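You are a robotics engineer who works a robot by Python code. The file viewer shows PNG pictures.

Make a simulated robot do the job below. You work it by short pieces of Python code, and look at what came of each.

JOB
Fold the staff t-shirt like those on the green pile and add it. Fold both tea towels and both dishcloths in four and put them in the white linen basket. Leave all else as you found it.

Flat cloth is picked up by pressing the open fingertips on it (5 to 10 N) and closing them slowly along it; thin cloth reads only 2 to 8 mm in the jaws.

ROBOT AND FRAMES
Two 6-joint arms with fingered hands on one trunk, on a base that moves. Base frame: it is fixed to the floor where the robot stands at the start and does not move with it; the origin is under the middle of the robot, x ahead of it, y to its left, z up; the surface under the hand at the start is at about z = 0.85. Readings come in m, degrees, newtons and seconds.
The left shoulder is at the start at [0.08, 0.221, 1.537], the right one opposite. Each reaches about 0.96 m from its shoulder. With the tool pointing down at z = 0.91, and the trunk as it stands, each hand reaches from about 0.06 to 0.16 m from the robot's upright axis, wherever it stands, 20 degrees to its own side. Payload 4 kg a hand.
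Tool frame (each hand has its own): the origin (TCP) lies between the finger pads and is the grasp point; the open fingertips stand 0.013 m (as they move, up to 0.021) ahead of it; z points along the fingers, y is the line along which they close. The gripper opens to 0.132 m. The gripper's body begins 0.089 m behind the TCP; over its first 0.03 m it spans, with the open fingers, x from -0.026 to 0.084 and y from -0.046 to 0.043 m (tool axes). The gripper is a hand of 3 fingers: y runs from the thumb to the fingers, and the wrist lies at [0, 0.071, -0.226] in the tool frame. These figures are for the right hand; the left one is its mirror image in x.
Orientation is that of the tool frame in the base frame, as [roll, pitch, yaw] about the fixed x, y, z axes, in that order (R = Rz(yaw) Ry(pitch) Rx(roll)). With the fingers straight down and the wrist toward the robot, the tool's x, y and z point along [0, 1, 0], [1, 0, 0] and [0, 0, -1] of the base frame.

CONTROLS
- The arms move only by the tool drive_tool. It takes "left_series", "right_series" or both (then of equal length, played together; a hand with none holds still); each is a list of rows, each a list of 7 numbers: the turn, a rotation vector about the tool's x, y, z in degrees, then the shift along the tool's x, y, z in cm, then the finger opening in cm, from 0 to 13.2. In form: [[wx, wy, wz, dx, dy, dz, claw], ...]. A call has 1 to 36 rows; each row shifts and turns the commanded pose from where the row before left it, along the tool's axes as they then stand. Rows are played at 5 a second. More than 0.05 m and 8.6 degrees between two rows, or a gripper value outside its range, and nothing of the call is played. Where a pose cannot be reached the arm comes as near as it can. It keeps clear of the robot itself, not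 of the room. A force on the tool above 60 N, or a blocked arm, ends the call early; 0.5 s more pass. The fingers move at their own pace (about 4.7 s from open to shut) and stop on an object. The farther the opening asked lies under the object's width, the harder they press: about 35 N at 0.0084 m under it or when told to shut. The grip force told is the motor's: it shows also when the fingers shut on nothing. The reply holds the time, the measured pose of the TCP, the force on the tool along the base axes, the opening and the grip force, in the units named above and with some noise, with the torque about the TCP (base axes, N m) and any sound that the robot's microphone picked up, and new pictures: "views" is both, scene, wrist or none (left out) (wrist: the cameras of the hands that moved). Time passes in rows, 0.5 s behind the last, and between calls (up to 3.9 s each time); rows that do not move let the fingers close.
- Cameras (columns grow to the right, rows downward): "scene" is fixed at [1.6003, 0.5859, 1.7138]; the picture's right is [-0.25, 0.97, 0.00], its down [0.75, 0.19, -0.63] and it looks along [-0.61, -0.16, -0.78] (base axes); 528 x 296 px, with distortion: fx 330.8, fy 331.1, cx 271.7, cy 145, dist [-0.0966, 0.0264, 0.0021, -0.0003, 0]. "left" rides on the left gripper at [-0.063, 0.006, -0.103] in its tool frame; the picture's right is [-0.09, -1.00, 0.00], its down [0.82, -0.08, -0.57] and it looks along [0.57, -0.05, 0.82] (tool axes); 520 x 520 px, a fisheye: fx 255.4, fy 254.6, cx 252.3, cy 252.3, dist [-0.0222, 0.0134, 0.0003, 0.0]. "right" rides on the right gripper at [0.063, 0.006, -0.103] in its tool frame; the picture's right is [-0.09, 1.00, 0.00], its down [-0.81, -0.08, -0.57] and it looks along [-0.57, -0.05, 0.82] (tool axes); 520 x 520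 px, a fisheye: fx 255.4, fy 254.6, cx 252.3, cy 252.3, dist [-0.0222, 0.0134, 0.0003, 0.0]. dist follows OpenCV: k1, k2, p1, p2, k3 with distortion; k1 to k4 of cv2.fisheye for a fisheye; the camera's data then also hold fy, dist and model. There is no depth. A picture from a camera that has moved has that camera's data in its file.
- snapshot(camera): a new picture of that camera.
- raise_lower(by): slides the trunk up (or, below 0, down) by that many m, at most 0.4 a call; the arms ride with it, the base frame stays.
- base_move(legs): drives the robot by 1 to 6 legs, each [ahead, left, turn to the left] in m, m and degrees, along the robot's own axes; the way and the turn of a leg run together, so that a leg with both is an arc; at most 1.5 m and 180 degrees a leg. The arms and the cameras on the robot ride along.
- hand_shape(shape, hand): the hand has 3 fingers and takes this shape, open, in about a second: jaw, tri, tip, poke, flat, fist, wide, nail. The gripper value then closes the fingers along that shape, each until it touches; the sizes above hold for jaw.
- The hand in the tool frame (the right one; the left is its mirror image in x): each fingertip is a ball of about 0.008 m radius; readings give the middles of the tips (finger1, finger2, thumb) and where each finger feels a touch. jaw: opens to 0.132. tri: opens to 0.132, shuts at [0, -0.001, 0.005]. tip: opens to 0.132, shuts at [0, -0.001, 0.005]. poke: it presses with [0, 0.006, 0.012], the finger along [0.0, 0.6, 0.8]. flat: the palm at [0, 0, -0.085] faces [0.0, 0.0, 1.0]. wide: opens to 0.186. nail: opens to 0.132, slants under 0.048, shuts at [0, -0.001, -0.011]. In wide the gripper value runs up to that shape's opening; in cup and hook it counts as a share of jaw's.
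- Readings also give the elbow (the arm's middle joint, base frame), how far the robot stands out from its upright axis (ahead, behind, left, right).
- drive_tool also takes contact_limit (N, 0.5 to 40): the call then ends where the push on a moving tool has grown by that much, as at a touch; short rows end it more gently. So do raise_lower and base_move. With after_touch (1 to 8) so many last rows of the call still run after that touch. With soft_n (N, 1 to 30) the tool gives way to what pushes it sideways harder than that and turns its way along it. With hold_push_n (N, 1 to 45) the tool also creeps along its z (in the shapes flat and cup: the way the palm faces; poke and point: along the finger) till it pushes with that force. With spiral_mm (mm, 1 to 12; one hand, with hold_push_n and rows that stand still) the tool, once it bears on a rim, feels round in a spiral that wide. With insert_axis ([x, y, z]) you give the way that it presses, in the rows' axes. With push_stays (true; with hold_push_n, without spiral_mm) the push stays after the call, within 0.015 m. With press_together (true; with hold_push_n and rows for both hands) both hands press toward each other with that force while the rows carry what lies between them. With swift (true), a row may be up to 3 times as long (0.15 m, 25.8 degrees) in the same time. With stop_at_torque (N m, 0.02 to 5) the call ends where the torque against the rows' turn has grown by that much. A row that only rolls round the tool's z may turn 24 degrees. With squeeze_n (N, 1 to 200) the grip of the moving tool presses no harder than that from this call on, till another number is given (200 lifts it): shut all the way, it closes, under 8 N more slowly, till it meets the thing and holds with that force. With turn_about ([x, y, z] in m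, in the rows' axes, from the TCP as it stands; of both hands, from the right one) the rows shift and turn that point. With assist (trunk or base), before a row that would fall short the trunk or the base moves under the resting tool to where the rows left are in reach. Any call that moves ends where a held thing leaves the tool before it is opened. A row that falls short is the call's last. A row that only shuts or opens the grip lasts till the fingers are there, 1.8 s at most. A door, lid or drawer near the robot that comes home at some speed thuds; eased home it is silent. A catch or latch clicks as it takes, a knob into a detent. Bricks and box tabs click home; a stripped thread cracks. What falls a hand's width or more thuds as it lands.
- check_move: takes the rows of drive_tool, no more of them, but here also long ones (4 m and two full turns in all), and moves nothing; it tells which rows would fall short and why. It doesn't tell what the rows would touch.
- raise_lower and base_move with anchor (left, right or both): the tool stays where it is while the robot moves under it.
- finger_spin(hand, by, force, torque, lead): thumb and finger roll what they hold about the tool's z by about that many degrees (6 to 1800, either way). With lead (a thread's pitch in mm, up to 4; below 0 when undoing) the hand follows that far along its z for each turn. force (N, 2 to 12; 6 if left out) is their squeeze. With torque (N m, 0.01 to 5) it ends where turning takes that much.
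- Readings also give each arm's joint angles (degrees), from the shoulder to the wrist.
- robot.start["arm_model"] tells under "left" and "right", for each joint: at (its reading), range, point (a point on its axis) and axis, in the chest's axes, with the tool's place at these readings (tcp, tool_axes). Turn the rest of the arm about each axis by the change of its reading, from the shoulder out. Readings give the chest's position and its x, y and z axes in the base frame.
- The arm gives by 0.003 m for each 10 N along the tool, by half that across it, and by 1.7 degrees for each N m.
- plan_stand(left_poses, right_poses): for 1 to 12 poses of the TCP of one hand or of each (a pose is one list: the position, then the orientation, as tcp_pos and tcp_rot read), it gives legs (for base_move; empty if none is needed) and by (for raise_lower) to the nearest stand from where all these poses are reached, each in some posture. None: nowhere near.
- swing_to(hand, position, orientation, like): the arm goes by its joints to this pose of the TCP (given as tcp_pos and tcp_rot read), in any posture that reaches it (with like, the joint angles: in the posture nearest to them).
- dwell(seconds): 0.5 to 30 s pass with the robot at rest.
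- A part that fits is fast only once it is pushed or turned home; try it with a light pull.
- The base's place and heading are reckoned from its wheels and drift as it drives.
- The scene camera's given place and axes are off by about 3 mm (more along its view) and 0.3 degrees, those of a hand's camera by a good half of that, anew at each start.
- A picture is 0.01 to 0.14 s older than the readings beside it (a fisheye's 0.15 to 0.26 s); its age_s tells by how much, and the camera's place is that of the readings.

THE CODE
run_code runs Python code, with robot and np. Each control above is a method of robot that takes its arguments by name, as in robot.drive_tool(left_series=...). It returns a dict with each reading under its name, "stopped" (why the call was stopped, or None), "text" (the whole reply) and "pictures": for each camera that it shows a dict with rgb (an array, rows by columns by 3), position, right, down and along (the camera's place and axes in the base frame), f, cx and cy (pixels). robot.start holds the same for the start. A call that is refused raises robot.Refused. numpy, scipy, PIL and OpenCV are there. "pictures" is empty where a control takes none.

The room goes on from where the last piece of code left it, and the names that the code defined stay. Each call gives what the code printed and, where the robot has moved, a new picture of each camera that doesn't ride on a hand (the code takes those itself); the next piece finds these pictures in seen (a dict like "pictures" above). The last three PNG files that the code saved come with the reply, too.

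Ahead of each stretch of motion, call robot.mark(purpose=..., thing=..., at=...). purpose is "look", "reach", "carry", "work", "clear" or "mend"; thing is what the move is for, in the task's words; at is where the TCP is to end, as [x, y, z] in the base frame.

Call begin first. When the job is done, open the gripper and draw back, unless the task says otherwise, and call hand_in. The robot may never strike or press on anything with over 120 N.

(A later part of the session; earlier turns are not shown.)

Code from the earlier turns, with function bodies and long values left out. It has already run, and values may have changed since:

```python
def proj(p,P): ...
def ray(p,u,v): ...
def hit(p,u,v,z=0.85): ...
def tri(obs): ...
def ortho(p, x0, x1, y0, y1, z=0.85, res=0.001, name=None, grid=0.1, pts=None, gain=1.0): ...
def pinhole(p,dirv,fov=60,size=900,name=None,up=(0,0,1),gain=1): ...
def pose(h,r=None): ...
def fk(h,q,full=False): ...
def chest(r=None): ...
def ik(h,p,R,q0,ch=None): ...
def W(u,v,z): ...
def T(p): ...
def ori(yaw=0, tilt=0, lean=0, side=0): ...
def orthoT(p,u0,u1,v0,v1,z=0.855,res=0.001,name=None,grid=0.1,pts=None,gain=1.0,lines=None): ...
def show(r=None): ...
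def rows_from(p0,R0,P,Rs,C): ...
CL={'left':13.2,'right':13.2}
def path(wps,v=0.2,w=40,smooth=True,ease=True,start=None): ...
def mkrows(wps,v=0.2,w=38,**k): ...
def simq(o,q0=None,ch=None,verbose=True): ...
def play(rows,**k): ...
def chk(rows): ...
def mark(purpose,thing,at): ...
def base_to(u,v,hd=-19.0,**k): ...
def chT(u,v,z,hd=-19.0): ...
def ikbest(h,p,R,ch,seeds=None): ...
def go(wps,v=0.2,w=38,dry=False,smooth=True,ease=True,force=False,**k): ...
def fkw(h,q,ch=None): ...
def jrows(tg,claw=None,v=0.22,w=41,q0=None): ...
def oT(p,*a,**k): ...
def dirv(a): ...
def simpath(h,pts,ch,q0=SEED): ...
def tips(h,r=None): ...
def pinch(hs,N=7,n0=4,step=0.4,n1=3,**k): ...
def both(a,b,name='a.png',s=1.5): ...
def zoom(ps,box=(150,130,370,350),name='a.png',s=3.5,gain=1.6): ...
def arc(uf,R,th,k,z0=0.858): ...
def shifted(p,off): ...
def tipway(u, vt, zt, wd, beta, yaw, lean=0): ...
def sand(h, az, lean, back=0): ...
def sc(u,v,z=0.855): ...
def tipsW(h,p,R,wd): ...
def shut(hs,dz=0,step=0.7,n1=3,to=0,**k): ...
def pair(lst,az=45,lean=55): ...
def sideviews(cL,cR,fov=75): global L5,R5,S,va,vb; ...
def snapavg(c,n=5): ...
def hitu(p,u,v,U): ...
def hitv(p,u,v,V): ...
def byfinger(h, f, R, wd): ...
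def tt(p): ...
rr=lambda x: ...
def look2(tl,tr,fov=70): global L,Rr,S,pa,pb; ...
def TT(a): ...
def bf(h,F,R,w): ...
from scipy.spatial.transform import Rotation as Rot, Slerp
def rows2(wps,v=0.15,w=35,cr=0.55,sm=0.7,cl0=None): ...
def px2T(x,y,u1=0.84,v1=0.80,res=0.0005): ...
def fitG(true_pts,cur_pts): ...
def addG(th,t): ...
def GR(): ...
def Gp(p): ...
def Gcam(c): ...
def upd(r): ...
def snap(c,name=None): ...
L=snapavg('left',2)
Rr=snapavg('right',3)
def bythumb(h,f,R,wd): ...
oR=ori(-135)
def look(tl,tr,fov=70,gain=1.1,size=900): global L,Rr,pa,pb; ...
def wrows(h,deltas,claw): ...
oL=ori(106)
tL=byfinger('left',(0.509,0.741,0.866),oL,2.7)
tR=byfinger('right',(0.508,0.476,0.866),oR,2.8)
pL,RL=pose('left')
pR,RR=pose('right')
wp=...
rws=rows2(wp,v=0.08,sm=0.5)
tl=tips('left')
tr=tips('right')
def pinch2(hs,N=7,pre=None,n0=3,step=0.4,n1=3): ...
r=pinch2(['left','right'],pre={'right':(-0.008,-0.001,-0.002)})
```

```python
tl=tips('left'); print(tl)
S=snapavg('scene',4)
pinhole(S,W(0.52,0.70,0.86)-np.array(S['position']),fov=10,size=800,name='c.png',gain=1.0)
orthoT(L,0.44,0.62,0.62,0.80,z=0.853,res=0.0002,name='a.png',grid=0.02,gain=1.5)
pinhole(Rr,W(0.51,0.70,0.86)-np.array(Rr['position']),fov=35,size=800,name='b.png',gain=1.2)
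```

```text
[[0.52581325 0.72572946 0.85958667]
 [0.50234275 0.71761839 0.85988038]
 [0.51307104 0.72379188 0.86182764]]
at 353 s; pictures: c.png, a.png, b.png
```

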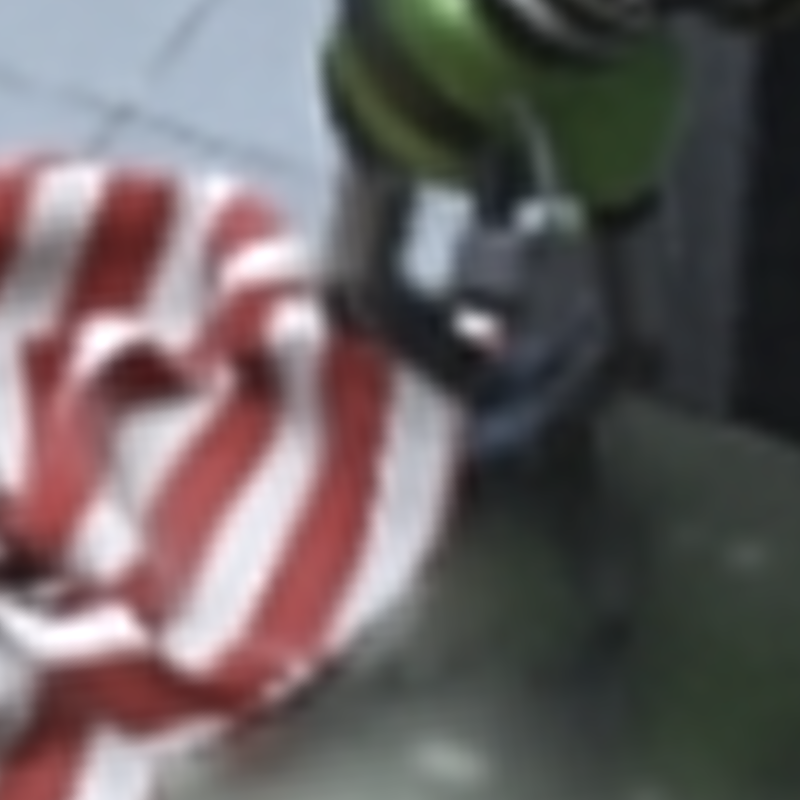

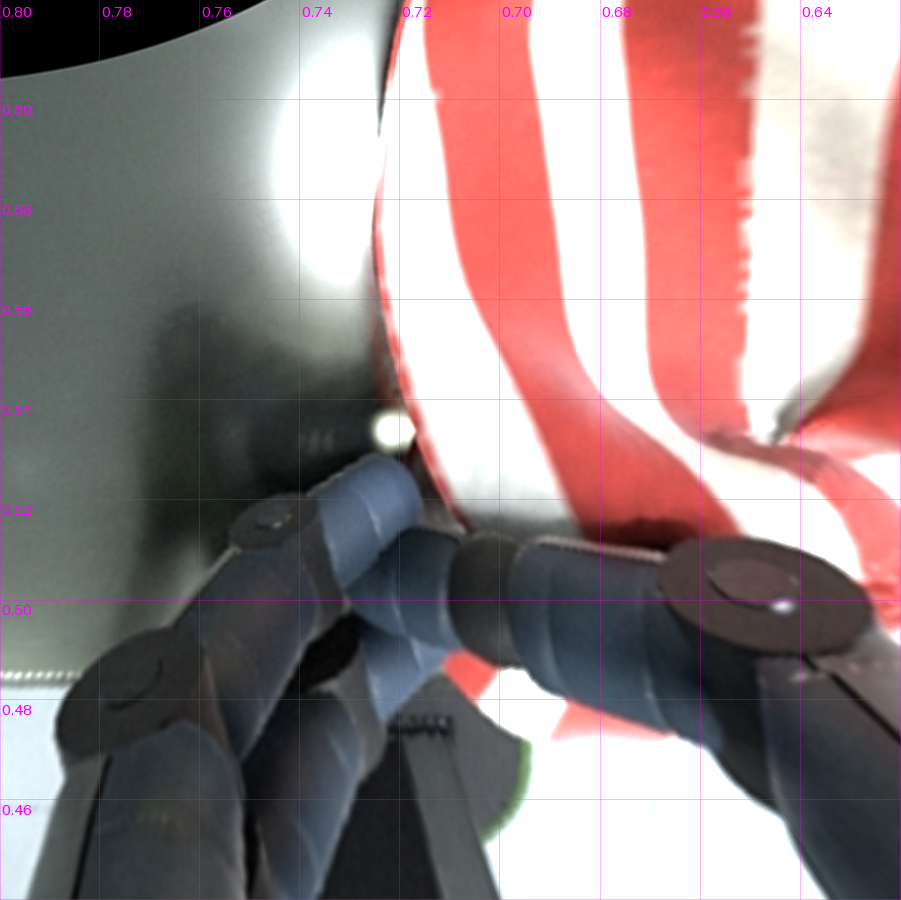

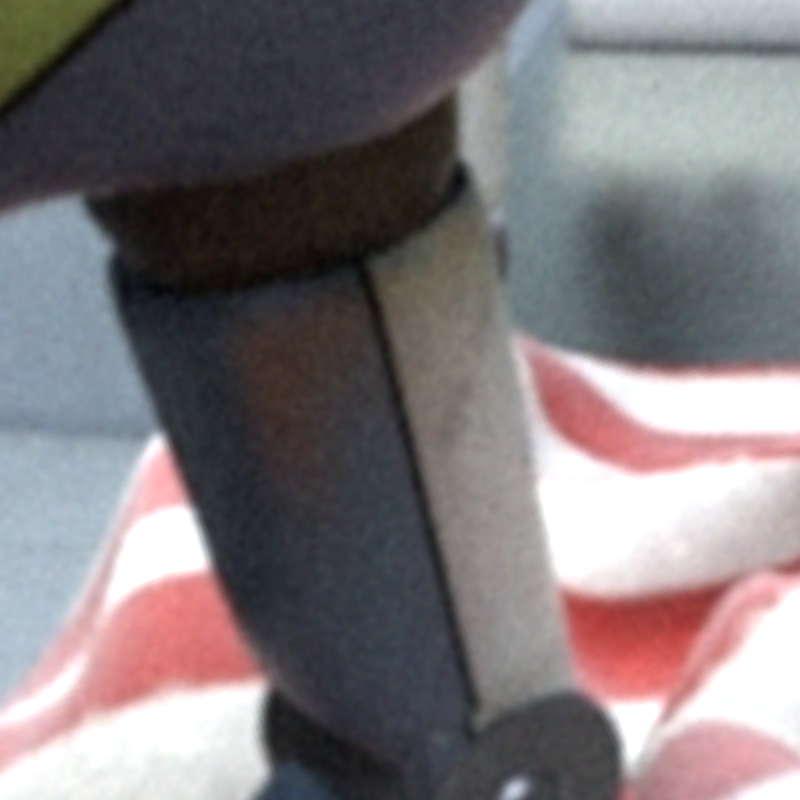

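```python
ds=[(0.001,0.005,0),(0.003,0.010,0),(0.004,0.013,0),(0.004,0.014,0),(0.004,0.014,0),(0.003,0.011,0),(0.001,0.005,0)]
mark('mend','red and white tea towel',W(0.533,0.794,0.861))
r=play({'left':wrows('left',ds,0)},hold_push_n=4); show(r)
L=snap('left')
orthoT(L,0.44,0.64,0.64,0.84,z=0.853,res=0.00022,name='a.png',grid=0.02,gain=1.2)
print(tips('left'))
```

```text
t 353.9 stopped: stopped in row 3 (left hand): the held thing left the tool; the commanded pose is now the measured one base [0.2185, 0.6142, -20.54] T [0.007 0.652] chest z 1.384
  left [0.5161 0.7295 0.8603] [179.0, -0.4, 177.06] F [0.7, 1.5, 2.8] w 0.0 f 34.9 q [-8.9, 6.0, 0.0, 102.6, 34.4, -89.1, 122.3]
  right [0.517  0.4911 0.8633] [179.9, 0.1, -64.14] F [-0.5, 0.4, 2.5] w 0.0086 f 35.1 q [-3.6, 2.2, 0.0, 107.5, 26.5, -79.3, 139.2]
   ["left joints allow a turn about the tool's z of: [40.0, -40.0]"]
[[0.52845624 0.73298382 0.859609  ]
 [0.50498528 0.72487262 0.85985943]
 [0.51571029 0.73104517 0.86182766]]
at 354 s; pictures: scene, a.png
```

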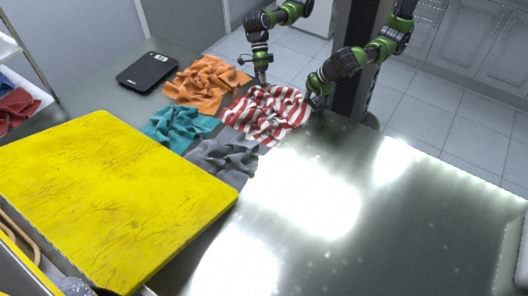

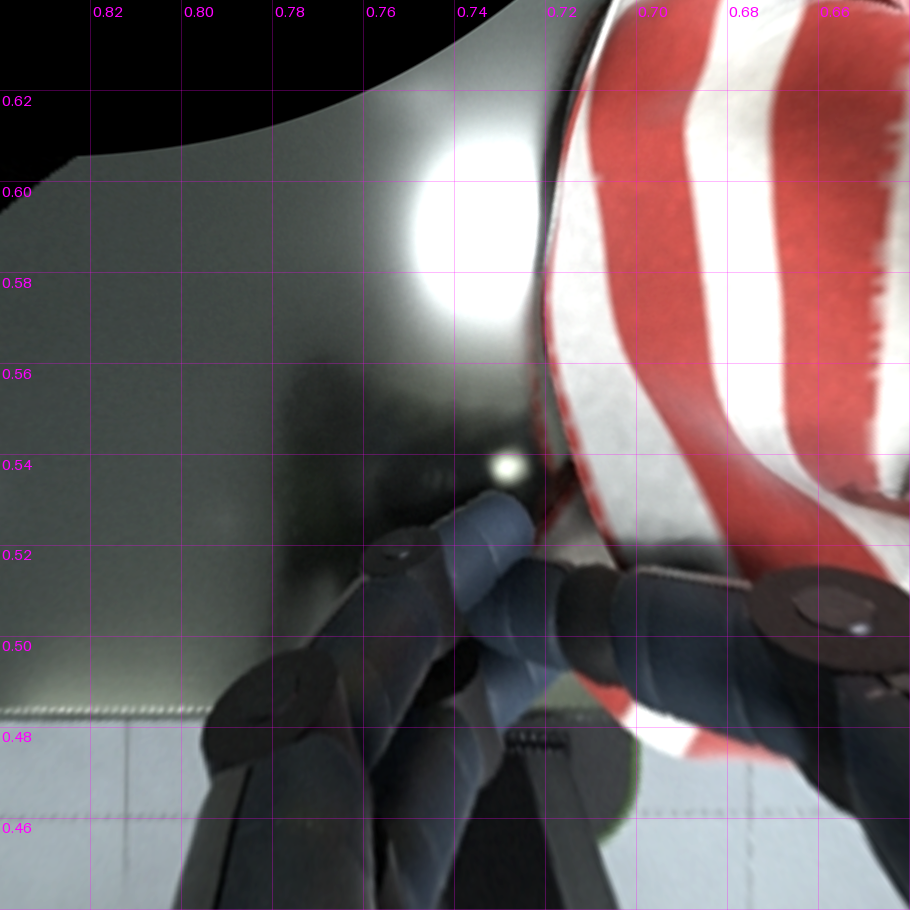

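```python
def tiltx(R,deg): return R*Rot.from_euler('x',deg,degrees=True)
for dg in (6,-6): print(dg,TT(tipsW('left',W(0.5,0.7,0.9),tiltx(ori(106),dg),3)))
```

```text
6 [[0.505, 0.725, 0.893], [0.482, 0.719, 0.893], [0.507, 0.677, 0.898]]
-6 [[0.505, 0.726, 0.898], [0.482, 0.72, 0.898], [0.506, 0.678, 0.894]]
at 354 s; pictures: none, as the robot has not moved
```

```python
oT1=tiltx(ori(108),-6)
pL,RL=pose('left')
t1=bythumb('left',(0.509,0.719,0.868),oT1,3.0)
wp={'left':[(pL+[0,0,0.013],RL,0.8),(t1[0]+[0,0,0.004],oT1,2.6),t1]}
rws=rows2(wp,v=0.06,sm=0)
mark('mend','red and white tea towel',t1[0])
r=play(rws); show(r)
L=snap('left')
orthoT(L,0.44,0.60,0.64,0.80,z=0.852,res=0.00018,name='a.png',grid=0.01,gain=1.2)
pa=pinhole(L,W(0.51,0.72,0.86)-np.array(L['position']),fov=55,size=800,name='b.png',gain=1.2)
print(tips('left'))
```

```text
t 355.9 stopped: None base [0.2184, 0.6142, -20.54] T [0.007 0.652] chest z 1.3842
  left [0.5008 0.7403 0.8743] [174.0, 0.0, 179.06] F [0.5, 0.6, 0.6] w 0.0305 f 0.0 q [-10.5, 5.1, 0.0, 107.0, 28.9, -92.8, 126.7]
  right [0.5165 0.4914 0.8634] [179.9, 0.1, -64.14] F [0.0, -0.2, 2.1] w 0.0086 f 35.1 q [-3.6, 2.1, 0.0, 107.6, 26.5, -79.3, 139.2]
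   ["left joints allow a turn about the tool's z of: [40.0, -40.0]"]
[[0.50534627 0.76548265 0.87234409]
 [0.48282787 0.75841508 0.87176828]
 [0.50776532 0.71742051 0.86746261]]
at 356 s; pictures: scene, a.png, b.png
```

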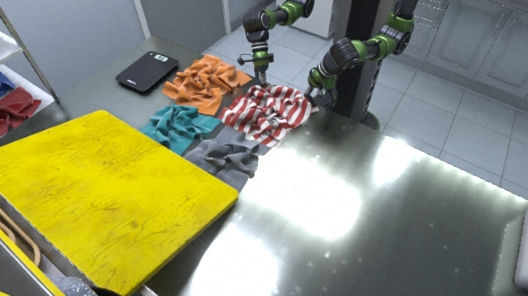

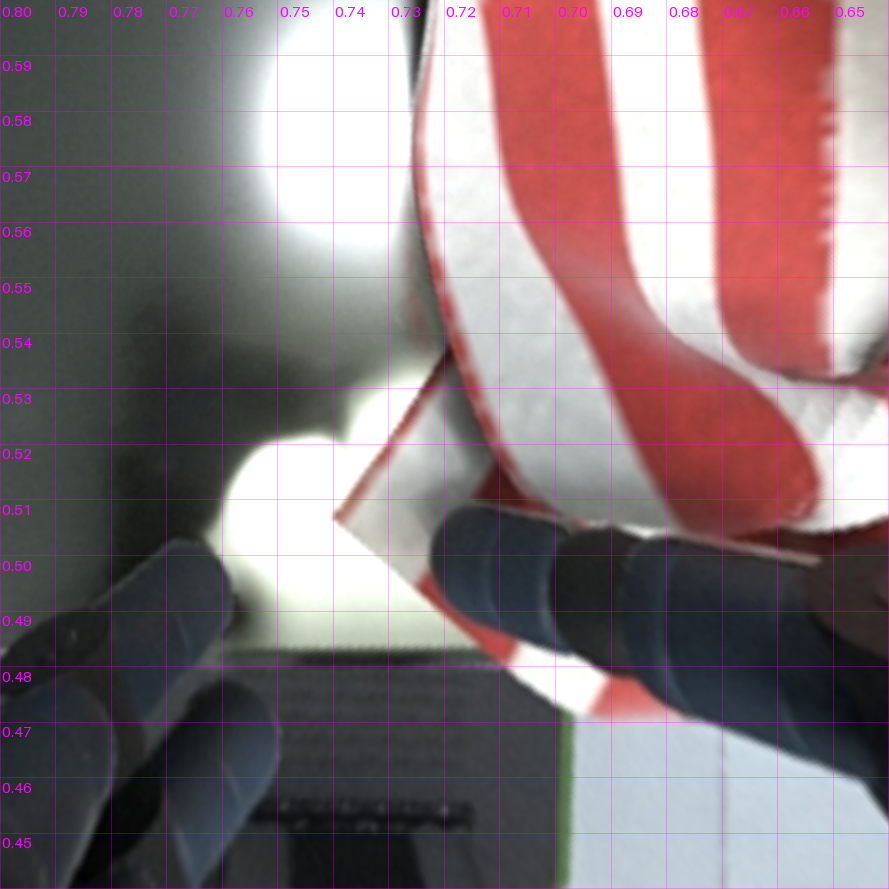

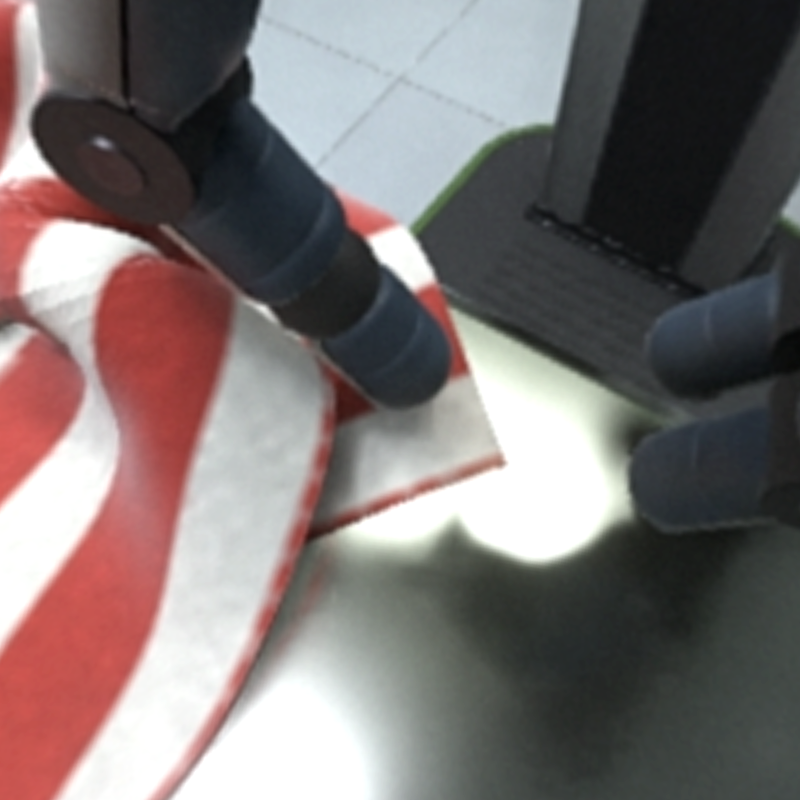

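```python
ds=[(0.001,0.003,-0.004),(0.001,0.002,-0.003),(0,0,0),(0,0,0)]+[(0.001,0.005,0),(0.002,0.010,0),(0.002,0.013,0),(0.002,0.013,0),(0.002,0.011,0),(0.001,0.008,0),(0,0.003,0)]
mark('mend','red and white tea towel',W(0.513,0.808,0.865))
r=play({'left':wrows('left',ds,3.0)},hold_push_n=3.5); show(r)
L=snap('left')
orthoT(L,0.44,0.62,0.68,0.86,z=0.852,res=0.0002,name='a.png',grid=0.01,gain=1.2)
pa=pinhole(L,W(0.52,0.76,0.86)-np.array(L['position']),fov=70,size=800,name='b.png',gain=1.2)
print(tips('left'))
```

```text
t 358.5 stopped: None base [0.2184, 0.6142, -20.54] T [0.007 0.652] chest z 1.3842
  left [0.5132 0.8083 0.869 ] [174.1, -0.1, 178.96] F [0.2, 0.3, 0.7] w 0.0288 f 0.1 q [-0.7, 5.4, 0.0, 105.6, 31.9, -96.6, 118.2]
  right [0.5165 0.4915 0.8634] [179.9, 0.1, -64.14] F [-0.2, -0.4, 2.4] w 0.0086 f 34.6 q [-3.6, 2.1, 0.0, 107.6, 26.5, -79.3, 139.2]
   ["left joints allow a turn about the tool's z of: [30.0, -50.0]"]
[[0.5177341  0.83340836 0.86698366]
 [0.4952028  0.82637885 0.86644858]
 [0.52106932 0.78644334 0.86177758]]
at 359 s; pictures: scene, a.png, b.png
```

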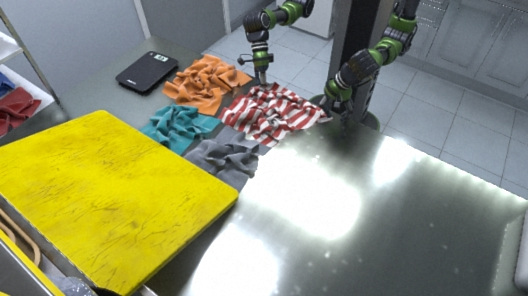

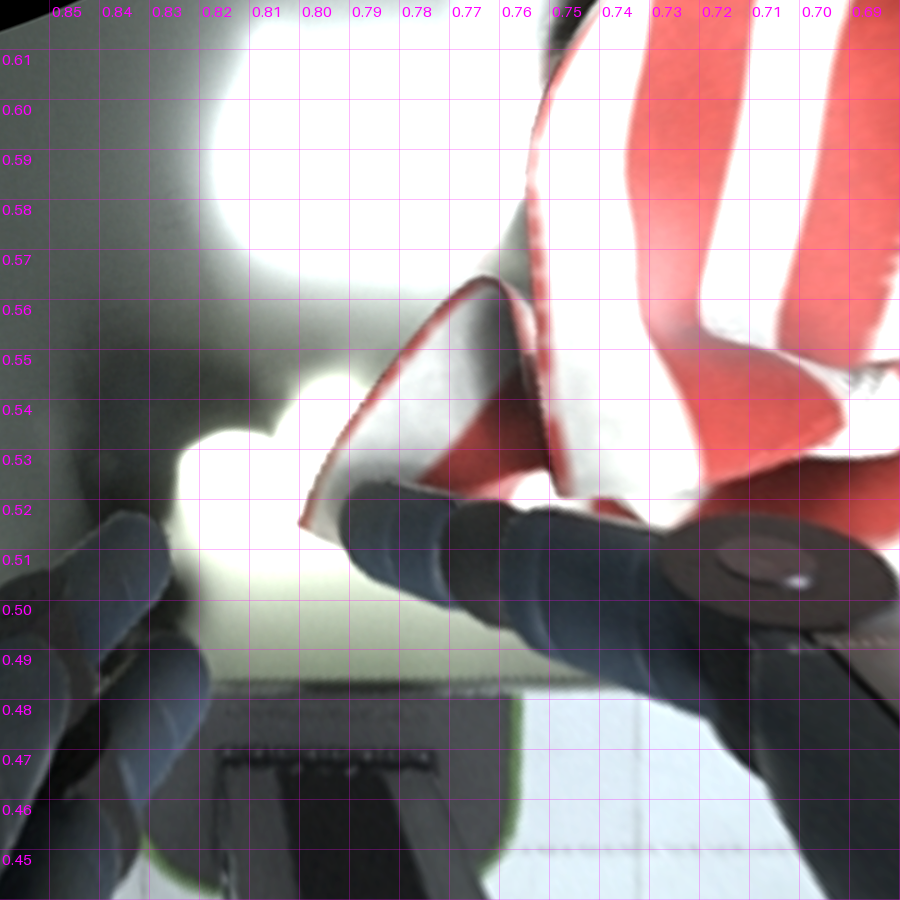

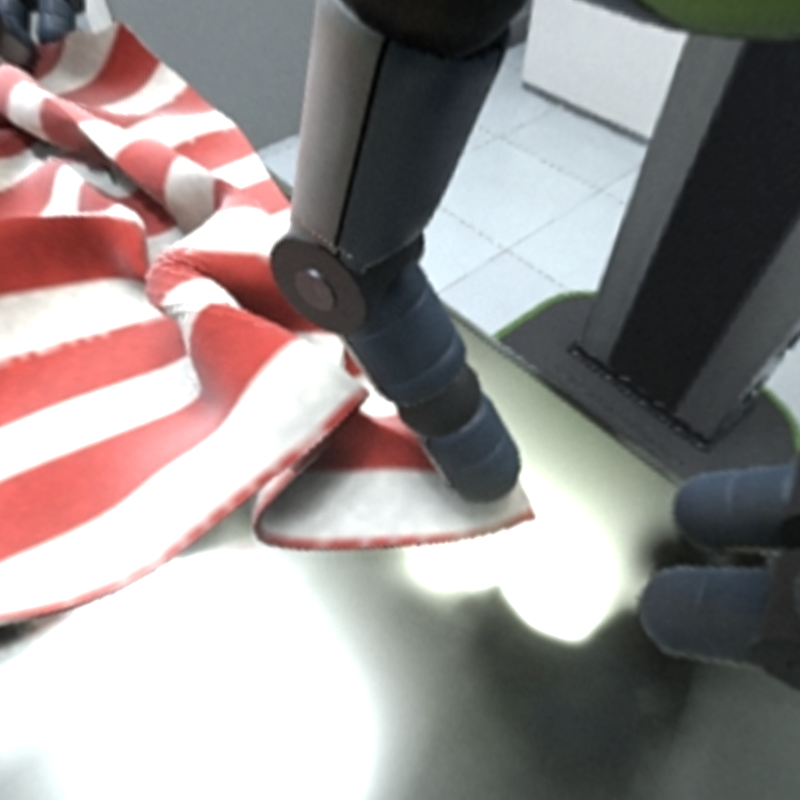

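```python
oT2=tiltx(ori(140),-4)
pL,RL=pose('left')
t2=bythumb('left',(0.557,0.756,0.873),oT2,5.0)
wp={'left':[(pL+[0,0,0.018],RL,3.4),(t2[0]+[0,0,0.013],oT2,4.8),t2]}
rws=rows2(wp,v=0.08,sm=0.5); c=chk(rws)
mark('mend','red and white tea towel',t2[0])
r=play(rws); show(r)
L=snap('left')
orthoT(L,0.44,0.62,0.68,0.86,z=0.852,res=0.0002,name='a.png',grid=0.01,gain=1.0)
pa=pinhole(L,W(0.53,0.76,0.86)-np.array(L['position']),fov=70,size=800,name='b.png',gain=1.0)
print(tips('left'))
```

```text
every row is in reach
left fingertips at the last pose, as now bent (base frame): [[0.78, 0.615, 0.876], [0.76, 0.602, 0.876], [0.796, 0.569, 0.873]]
t 361.2 stopped: None base [0.2184, 0.6142, -20.54] T [0.007 0.652] chest z 1.3842
  left [0.5315 0.7775 0.8794] [175.9, 0.0, -149.04] F [0.5, 0.5, 0.1] w 0.048 f 0.0 q [-6.6, 5.0, 0.0, 107.6, 18.2, -81.4, 150.5]
  right [0.5165 0.4915 0.8634] [179.9, 0.1, -64.14] F [-0.4, -0.4, 2.1] w 0.0086 f 35.0 q [-3.6, 2.1, 0.0, 107.6, 26.5, -79.3, 139.2]
   ["left joints allow a turn about the tool's z of: [60.0, -20.0]"]
[[0.51368391 0.80762096 0.8761523 ]
 [0.49779802 0.78949094 0.87618805]
 [0.55706664 0.75562343 0.87187499]]
at 361 s; pictures: scene, a.png, b.png
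```

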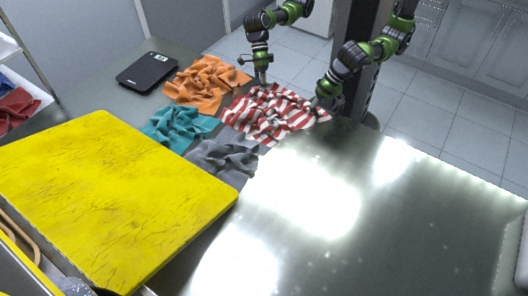

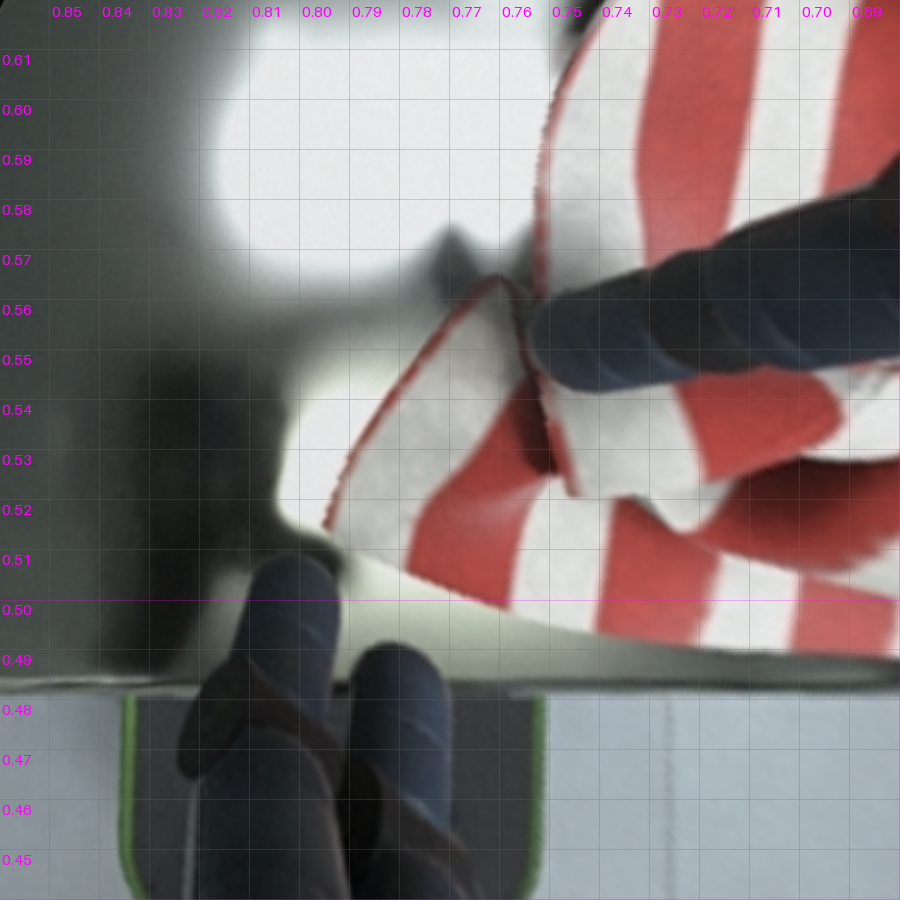

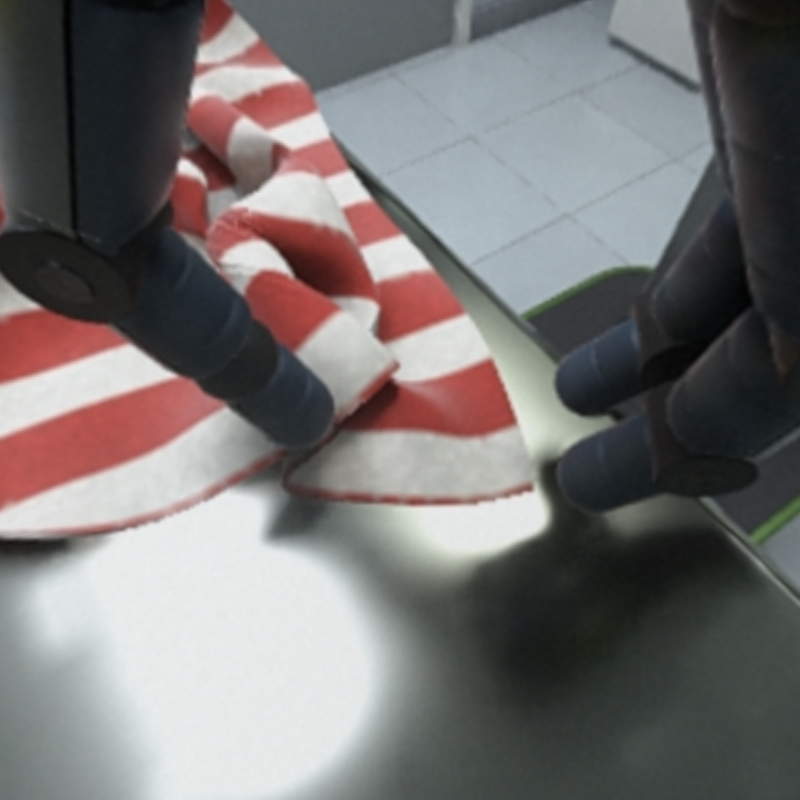

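```python
ds=[(0,-0.002,-0.005),(0,-0.002,-0.004),(0,0,0),(0,0,0)]+[(-0.005,0,0),(-0.010,-0.0005,0),(-0.013,-0.001,0),(-0.013,-0.001,0),(-0.012,-0.001,0),(-0.009,-0.001,0),(-0.004,0,0)]
mark('mend','red and white tea towel',W(0.466,0.769,0.868))
r=play({'left':wrows('left',ds,5.0)},hold_push_n=4.5); show(r)
L=snap('left')
orthoT(L,0.40,0.58,0.68,0.86,z=0.852,res=0.0002,name='a.png',grid=0.01,gain=1.0)
pa=pinhole(L,W(0.47,0.76,0.855)-np.array(L['position']),fov=70,size=800,name='b.png',gain=1.0)
print(tips('left'))
```

```text
t 363.9 stopped: None base [0.2184, 0.6142, -20.54] T [0.007 0.652] chest z 1.3842
  left [0.4673 0.7682 0.869 ] [176.3, 0.1, -149.04] F [1.6, 0.3, 3.7] w 0.049 f 0.1 q [-9.6, -4.9, 0.0, 116.7, 16.8, -79.4, 152.8]
  right [0.5163 0.4914 0.8634] [179.9, 0.1, -64.14] F [-0.7, -0.1, 2.1] w 0.0086 f 35.4 q [-3.6, 2.1, 0.0, 107.4, 26.5, -79.3, 139.2]
   ["left joints allow a turn about the tool's z of: [60.0, -10.0]"]
[[0.44948984 0.79831998 0.86554213]
 [0.43360376 0.78019011 0.86553233]
 [0.49289848 0.74630939 0.86170957]]
at 364 s; pictures: scene, a.png, b.png
```

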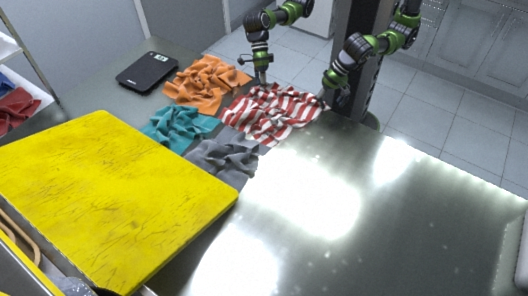

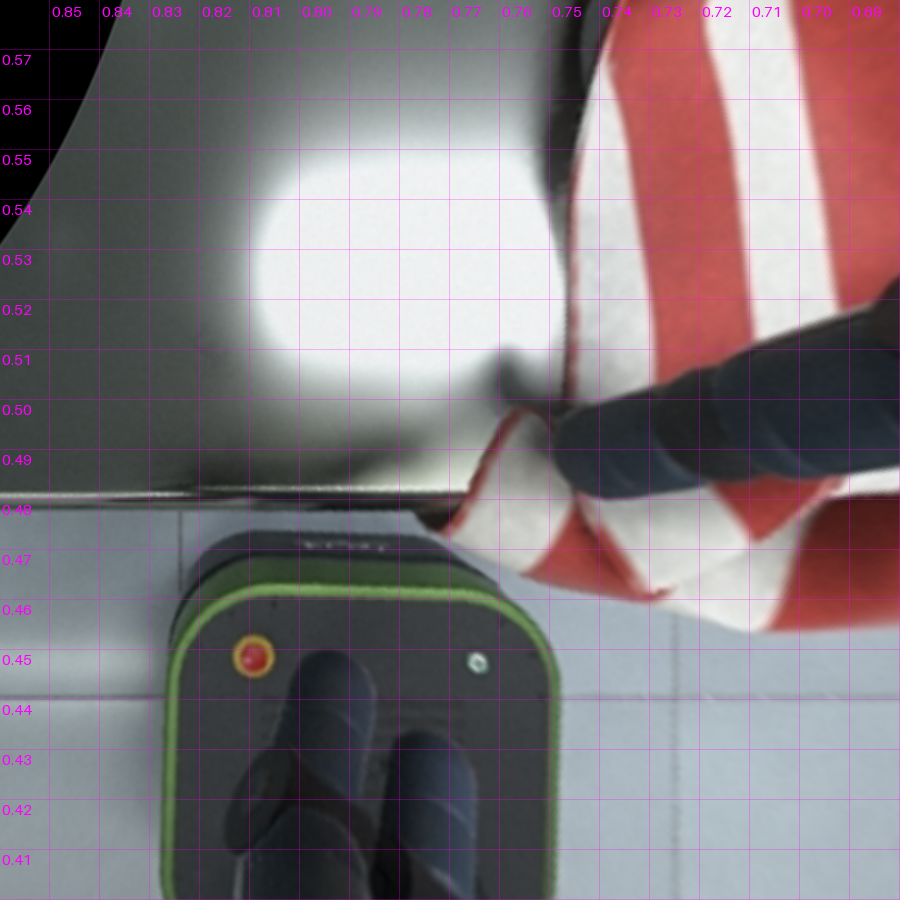

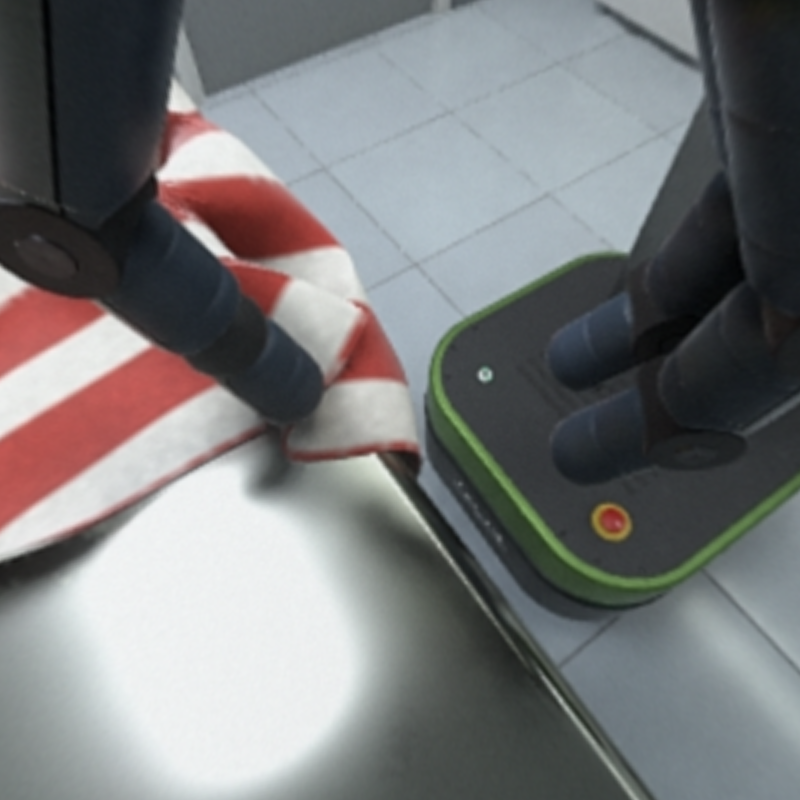

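```python
s1=sand('left',-56,57)
pL,RL=pose('left')
t3=byfinger('left',(0.459,0.790,0.802),s1,7.6)
mid=bythumb('left',(0.484,0.752,0.880),sand('left',-48,27),6.4)
wp={'left':[(pL+[0,0,0.012],RL,5.2),mid,t3]}
print(TT(tipsW('left',*mid)),TT(tipsW('left',*t3)))
rws=rows2(wp,v=0.08,w=36,sm=0.5); c=chk(rws); print(len(rws['left']))
```

```text
[[0.445, 0.813, 0.843], [0.427, 0.797, 0.843], [0.484, 0.752, 0.88]] [[0.469, 0.797, 0.802], [0.449, 0.783, 0.802], [0.487, 0.748, 0.88]]
every row is in reach
left fingertips at the last pose, as now bent (base frame): [[0.73, 0.619, 0.81], [0.706, 0.612, 0.811], [0.729, 0.581, 0.867]]
11
at 364 s; pictures: scene
```

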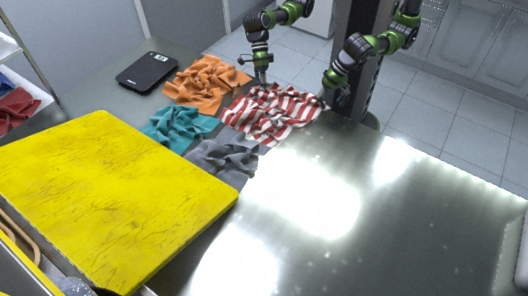

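```python
Lprev=L; paprev=pa
mark('mend','red and white tea towel',t3[0])
r=play(rws); show(r)
L=snap('left')
pa=pinhole(L,W(0.47,0.765,0.84)-np.array(L['position']),fov=70,size=900,name='b.png',gain=1.1)
print(tips('left'),tt(L['position']))
```

```text
t 366.9 stopped: None base [0.2184, 0.6142, -20.54] T [0.007 0.652] chest z 1.3842
  left [0.4704 0.7727 0.8415] [-123.4, 0.0, -164.84] F [1.7, 1.1, -1.4] w 0.0756 f 0.1 q [21.6, -15.2, 0.0, 93.7, 99.6, -77.6, 76.6]
  right [0.5167 0.4916 0.8634] [179.9, 0.1, -64.14] F [-0.5, -0.4, 2.0] w 0.0086 f 34.7 q [-3.6, 2.1, 0.0, 107.4, 26.5, -79.3, 139.2]
   ["left joints allow a turn about the tool's z of: [270.0, -70.0]"]
[[0.46973061 0.79670623 0.8013198 ]
 [0.44850731 0.78363726 0.80001066]
 [0.48710629 0.7486606  0.87695519]] [0.473 0.881 0.893]
at 367 s; pictures: scene, b.png
```

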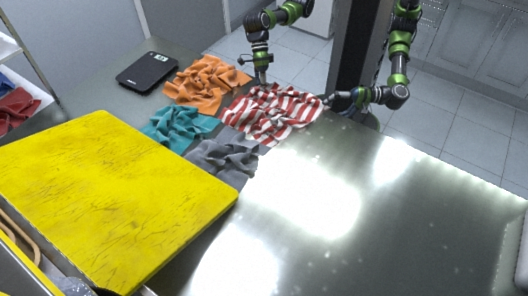

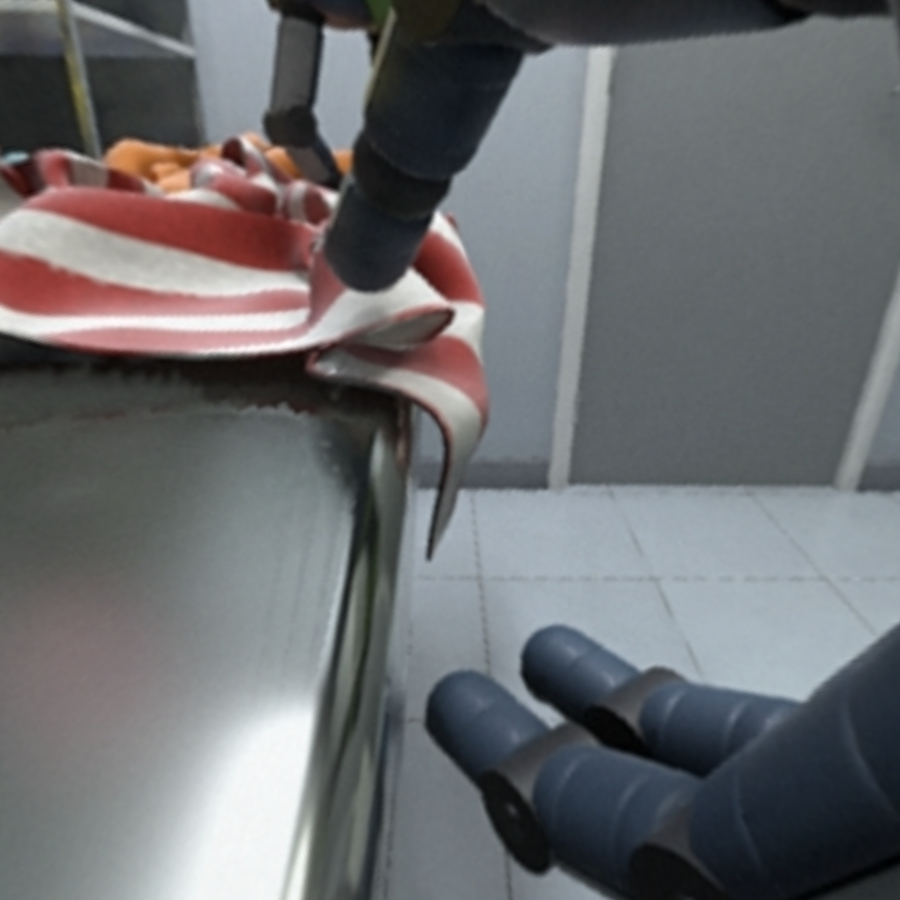

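```python
p,e=tri([(pa,430,557),(paprev,420,478)]); print('tip',tt(p),e)
p,e=tri([(pa,452,315),(paprev,360,305)]); print('flap tip',tt(p),e)
p,e=tri([(pa,312,365),(paprev,288,452)]); print('lower bend',tt(p),e)
for V in (0.76,0.77): print(V,[rr(hitv(pa,x,y,V)) for x,y in [(430,557),(447,440),(488,415),(408,440),(408,480),(403,400)]])
print([tt(hit(pa,x,y,0.85)) for x,y in [(365,480),(290,890)]],[tt(hit(pa,x,y,0.842)) for x,y in [(405,520),(362,890)]])
```

```text
tip [0.471 0.768 0.819] [array([14.1, -6.1]), array([-7. ,  8.7])]
flap tip [0.467 0.736 0.861] [array([ 8.5, -4. ]), array([-6. ,  6.1])]
lower bend [0.498 0.756 0.855] [array([-2.5,  0.7]), array([ 1.5, -1.7])]
0.76 [[0.474, 0.76, 0.811], [0.47, 0.76, 0.84], [0.462, 0.76, 0.845], [0.478, 0.76, 0.84], [0.479, 0.76, 0.831], [0.479, 0.76, 0.849]]
0.77 [[0.474, 0.77, 0.818], [0.471, 0.77, 0.844], [0.463, 0.77, 0.849], [0.478, 0.77, 0.844], [0.478, 0.77, 0.836], [0.479, 0.77, 0.852]]
[array([0.483, 0.797, 0.85 ]), array([0.483, 0.855, 0.85 ])] [array([0.478, 0.795, 0.842]), array([0.479, 0.85 , 0.842])]
at 367 s; pictures: none, as the robot has not moved
```

```python
s2=sand('left',-52,63)
wa=[byfinger('left',(0.4595,0.765,0.801),s2,8.2),byfinger('left',(0.460,0.730,0.803),s2,8.6),byfinger('left',(0.460,0.728,0.815),s2,8.4),byfinger('left',(0.460,0.733,0.834),s2,7.2)]
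for w_ in wa: print(TT(tipsW('left',*w_)))
rws=rows2({'left':wa},v=0.06,sm=0.4); c=chk(rws); print(len(rws['left']))
```

```text
[[0.469, 0.772, 0.801], [0.45, 0.758, 0.801], [0.487, 0.73, 0.889]]
[[0.469, 0.737, 0.803], [0.451, 0.723, 0.803], [0.488, 0.694, 0.895]]
[[0.469, 0.735, 0.815], [0.451, 0.721, 0.815], [0.488, 0.692, 0.905]]
[[0.469, 0.74, 0.834], [0.451, 0.726, 0.834], [0.485, 0.702, 0.914]]
every row is in reach
left fingertips at the last pose, as now bent (base frame): [[0.712, 0.572, 0.833], [0.689, 0.563, 0.832], [0.716, 0.529, 0.914]]
10
at 367 s; pictures: scene
```

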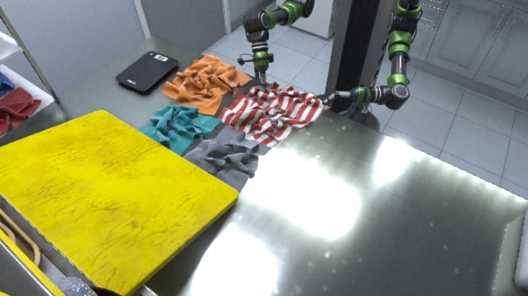

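```python
mark('mend','red and white tea towel',wa[-1][0])
r=play(rws); show(r)
L=snap('left')
pa=pinhole(L,W(0.468,0.745,0.85)-np.array(L['position']),fov=70,size=900,name='b.png',gain=1.1)
print(tips('left'),tt(L['position']))
```

```text
t 369.4 stopped: None base [0.2184, 0.6142, -20.54] T [0.007 0.652] chest z 1.3842
  left [0.4691 0.7198 0.8762] [-116.9, 0.1, -161.04] F [1.8, 0.7, -1.8] w 0.0713 f 0.1 q [9.9, -20.0, 0.0, 98.9, 110.4, -64.7, 70.6]
  right [0.5167 0.4916 0.8633] [179.9, 0.1, -64.14] F [-0.7, -0.1, 2.9] w 0.0086 f 34.8 q [-3.6, 2.2, 0.0, 107.3, 26.5, -79.3, 139.2]
   ["left joints allow a turn about the tool's z of: [270.0, -60.0]"]
[[0.46979134 0.74010359 0.83400657]
 [0.45064534 0.72350913 0.83565421]
 [0.48340961 0.70112218 0.91461254]] [0.461 0.832 0.918]
at 369 s; pictures: scene, b.png
```

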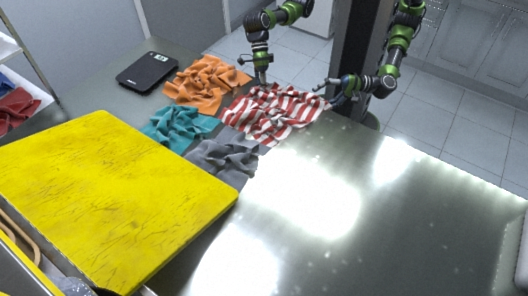

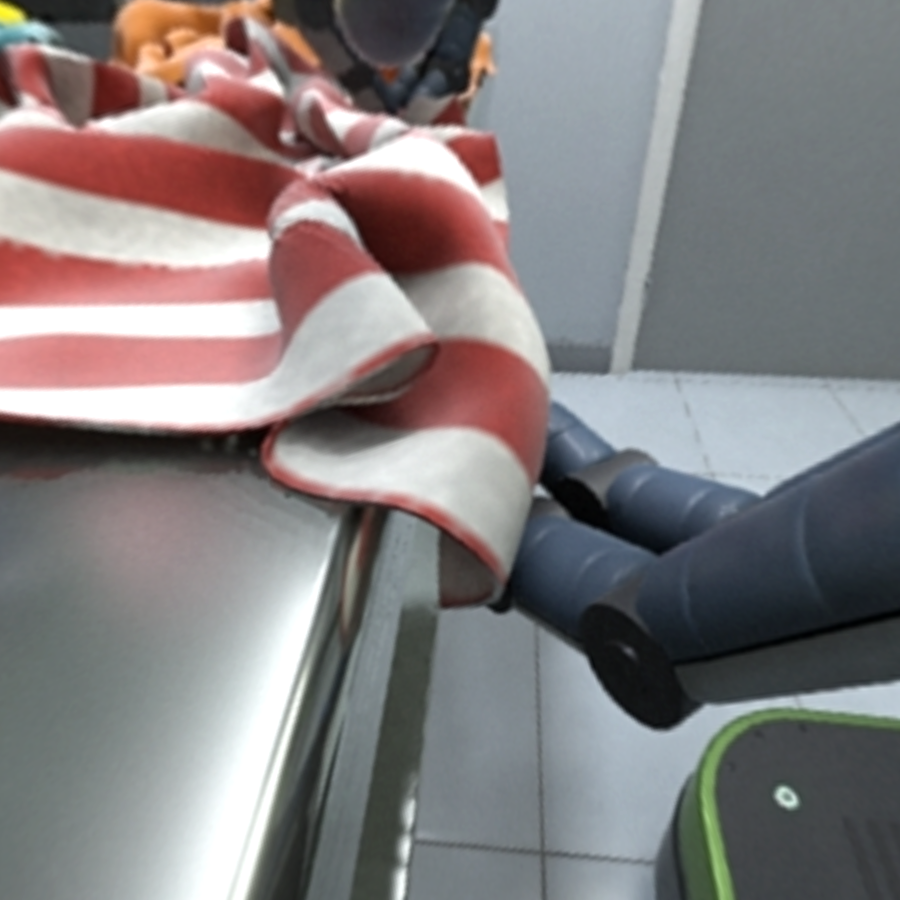

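```python
wb=[byfinger('left',(0.456,0.745,0.839),s2,5.0),byfinger('left',(0.454,0.749,0.842),s2,2.2),byfinger('left',(0.454,0.749,0.843),s2,0.5)]
rws=rows2({'left':wb},v=0.06,sm=0)
rws['left']+=[[0,0,0,0,0,0,0]]*3
mark('mend','red and white tea towel',wb[-1][0])
r=play(rws); show(r)
L=snap('left')
pa=pinhole(L,W(0.46,0.745,0.85)-np.array(L['position']),fov=60,size=900,name='b.png',gain=1.1)
print(tips('left'),tt(L['position']))
```

```text
t 373.1 stopped: None base [0.2184, 0.6142, -20.54] T [0.007 0.652] chest z 1.3842
  left [0.4546 0.7493 0.8543] [-116.9, -0.4, -161.04] F [1.9, 0.8, -1.5] w 0.0072 f 35.1 q [17.8, -20.0, 0.0, 95.0, 109.1, -73.1, 69.9]
  right [0.5165 0.4916 0.8634] [179.9, 0.1, -64.14] F [-0.7, -0.3, 2.1] w 0.0086 f 35.7 q [-3.6, 2.2, 0.0, 107.4, 26.5, -79.3, 139.2]
   ['left_mean force: [1.89, 0.74, -1.69]', 'right_mean force: [-0.46, -0.15, 2.07]', "left joints allow a turn about the tool's z of: [260.0, -70.0]"]
[[0.46476612 0.75642283 0.84705439]
 [0.44410083 0.74224497 0.84509127]
 [0.45609041 0.74815678 0.85786431]] [0.447 0.862 0.895]
at 373 s; pictures: scene, b.png
```

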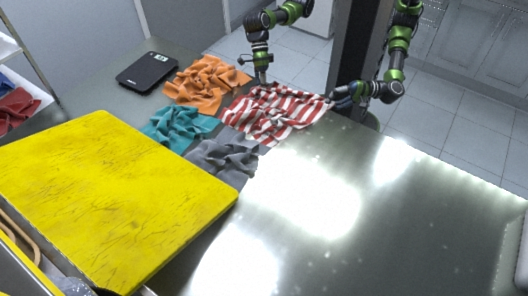

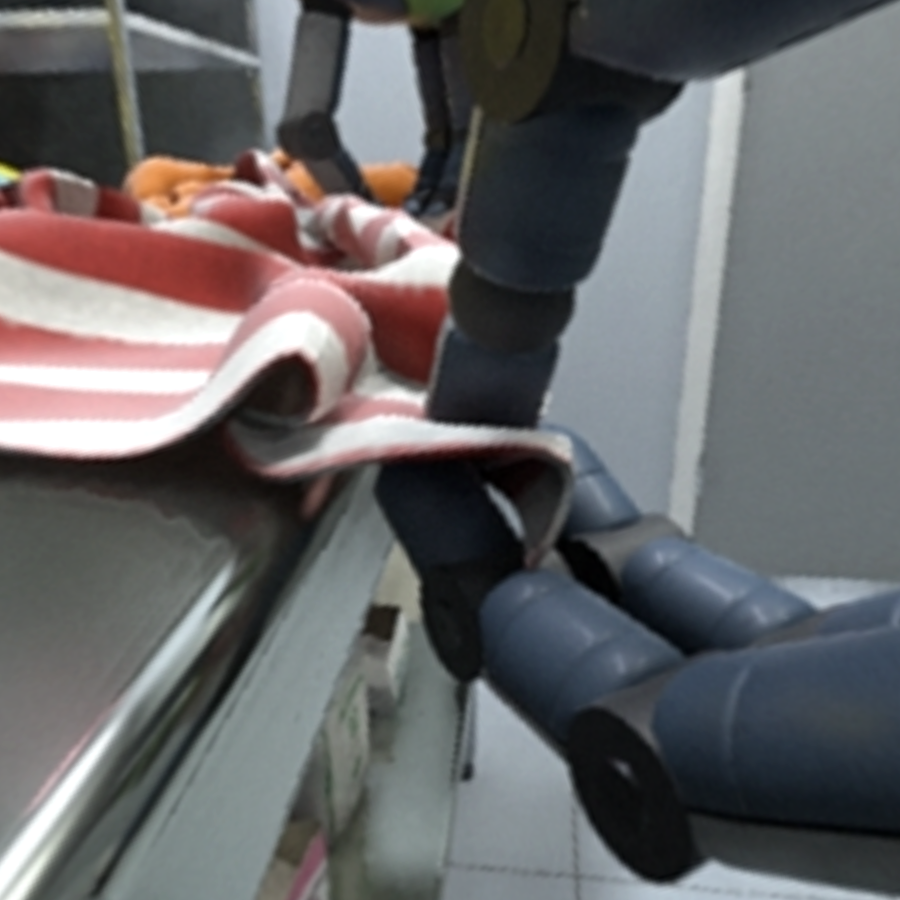

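```python
wp={'left':[(W(0.462,0.755,0.90),sand('left',-50,58),0),(W(0.52,0.775,1.0),sand('left',-46,50),0),(W(0.60,0.80,1.14),sand('left',-42,48),0)],
    'right':[(W(0.515,0.492,0.905),sand('right',45,8),0),(W(0.54,0.505,1.0),sand('right',44,28),0),(W(0.60,0.525,1.14),sand('right',42,48),0)]}
mark('work','red and white tea towel',W(0.60,0.66,1.14))
r=go(wp,v=0.18)
S=snapavg('scene',3)
look((0.62,0.66,1.05),(0.62,0.66,1.05),fov=95)
pS=pinhole(S,W(0.62,0.66,1.0)-np.array(S['position']),fov=30,size=900,name='c.png',gain=1.1)
```

```text
t 376.6 stopped: None base [0.2184, 0.6142, -20.54] T [0.007 0.652] chest z 1.3842
  left [0.599  0.7987 1.1404] [-131.8, 0.2, -151.24] F [1.5, 0.9, -2.2] w 0.007 f 35.0 q [13.6, 7.9, 0.0, 128.4, 61.3, -67.5, 142.4]
  right [0.5981 0.5253 1.1387] [-131.9, -0.1, -67.14] F [0.7, 1.1, -2.6] w 0.0086 f 34.6 q [5.8, 8.6, 0.0, 127.1, 57.1, -64.4, 144.0]
   ["left joints allow a turn about the tool's z of: [80.0, -20.0]", "right joints allow a turn about the tool's z of: [20.0, -80.0]"]
at 378 s; pictures: scene, a.png, b.png, c.png
```

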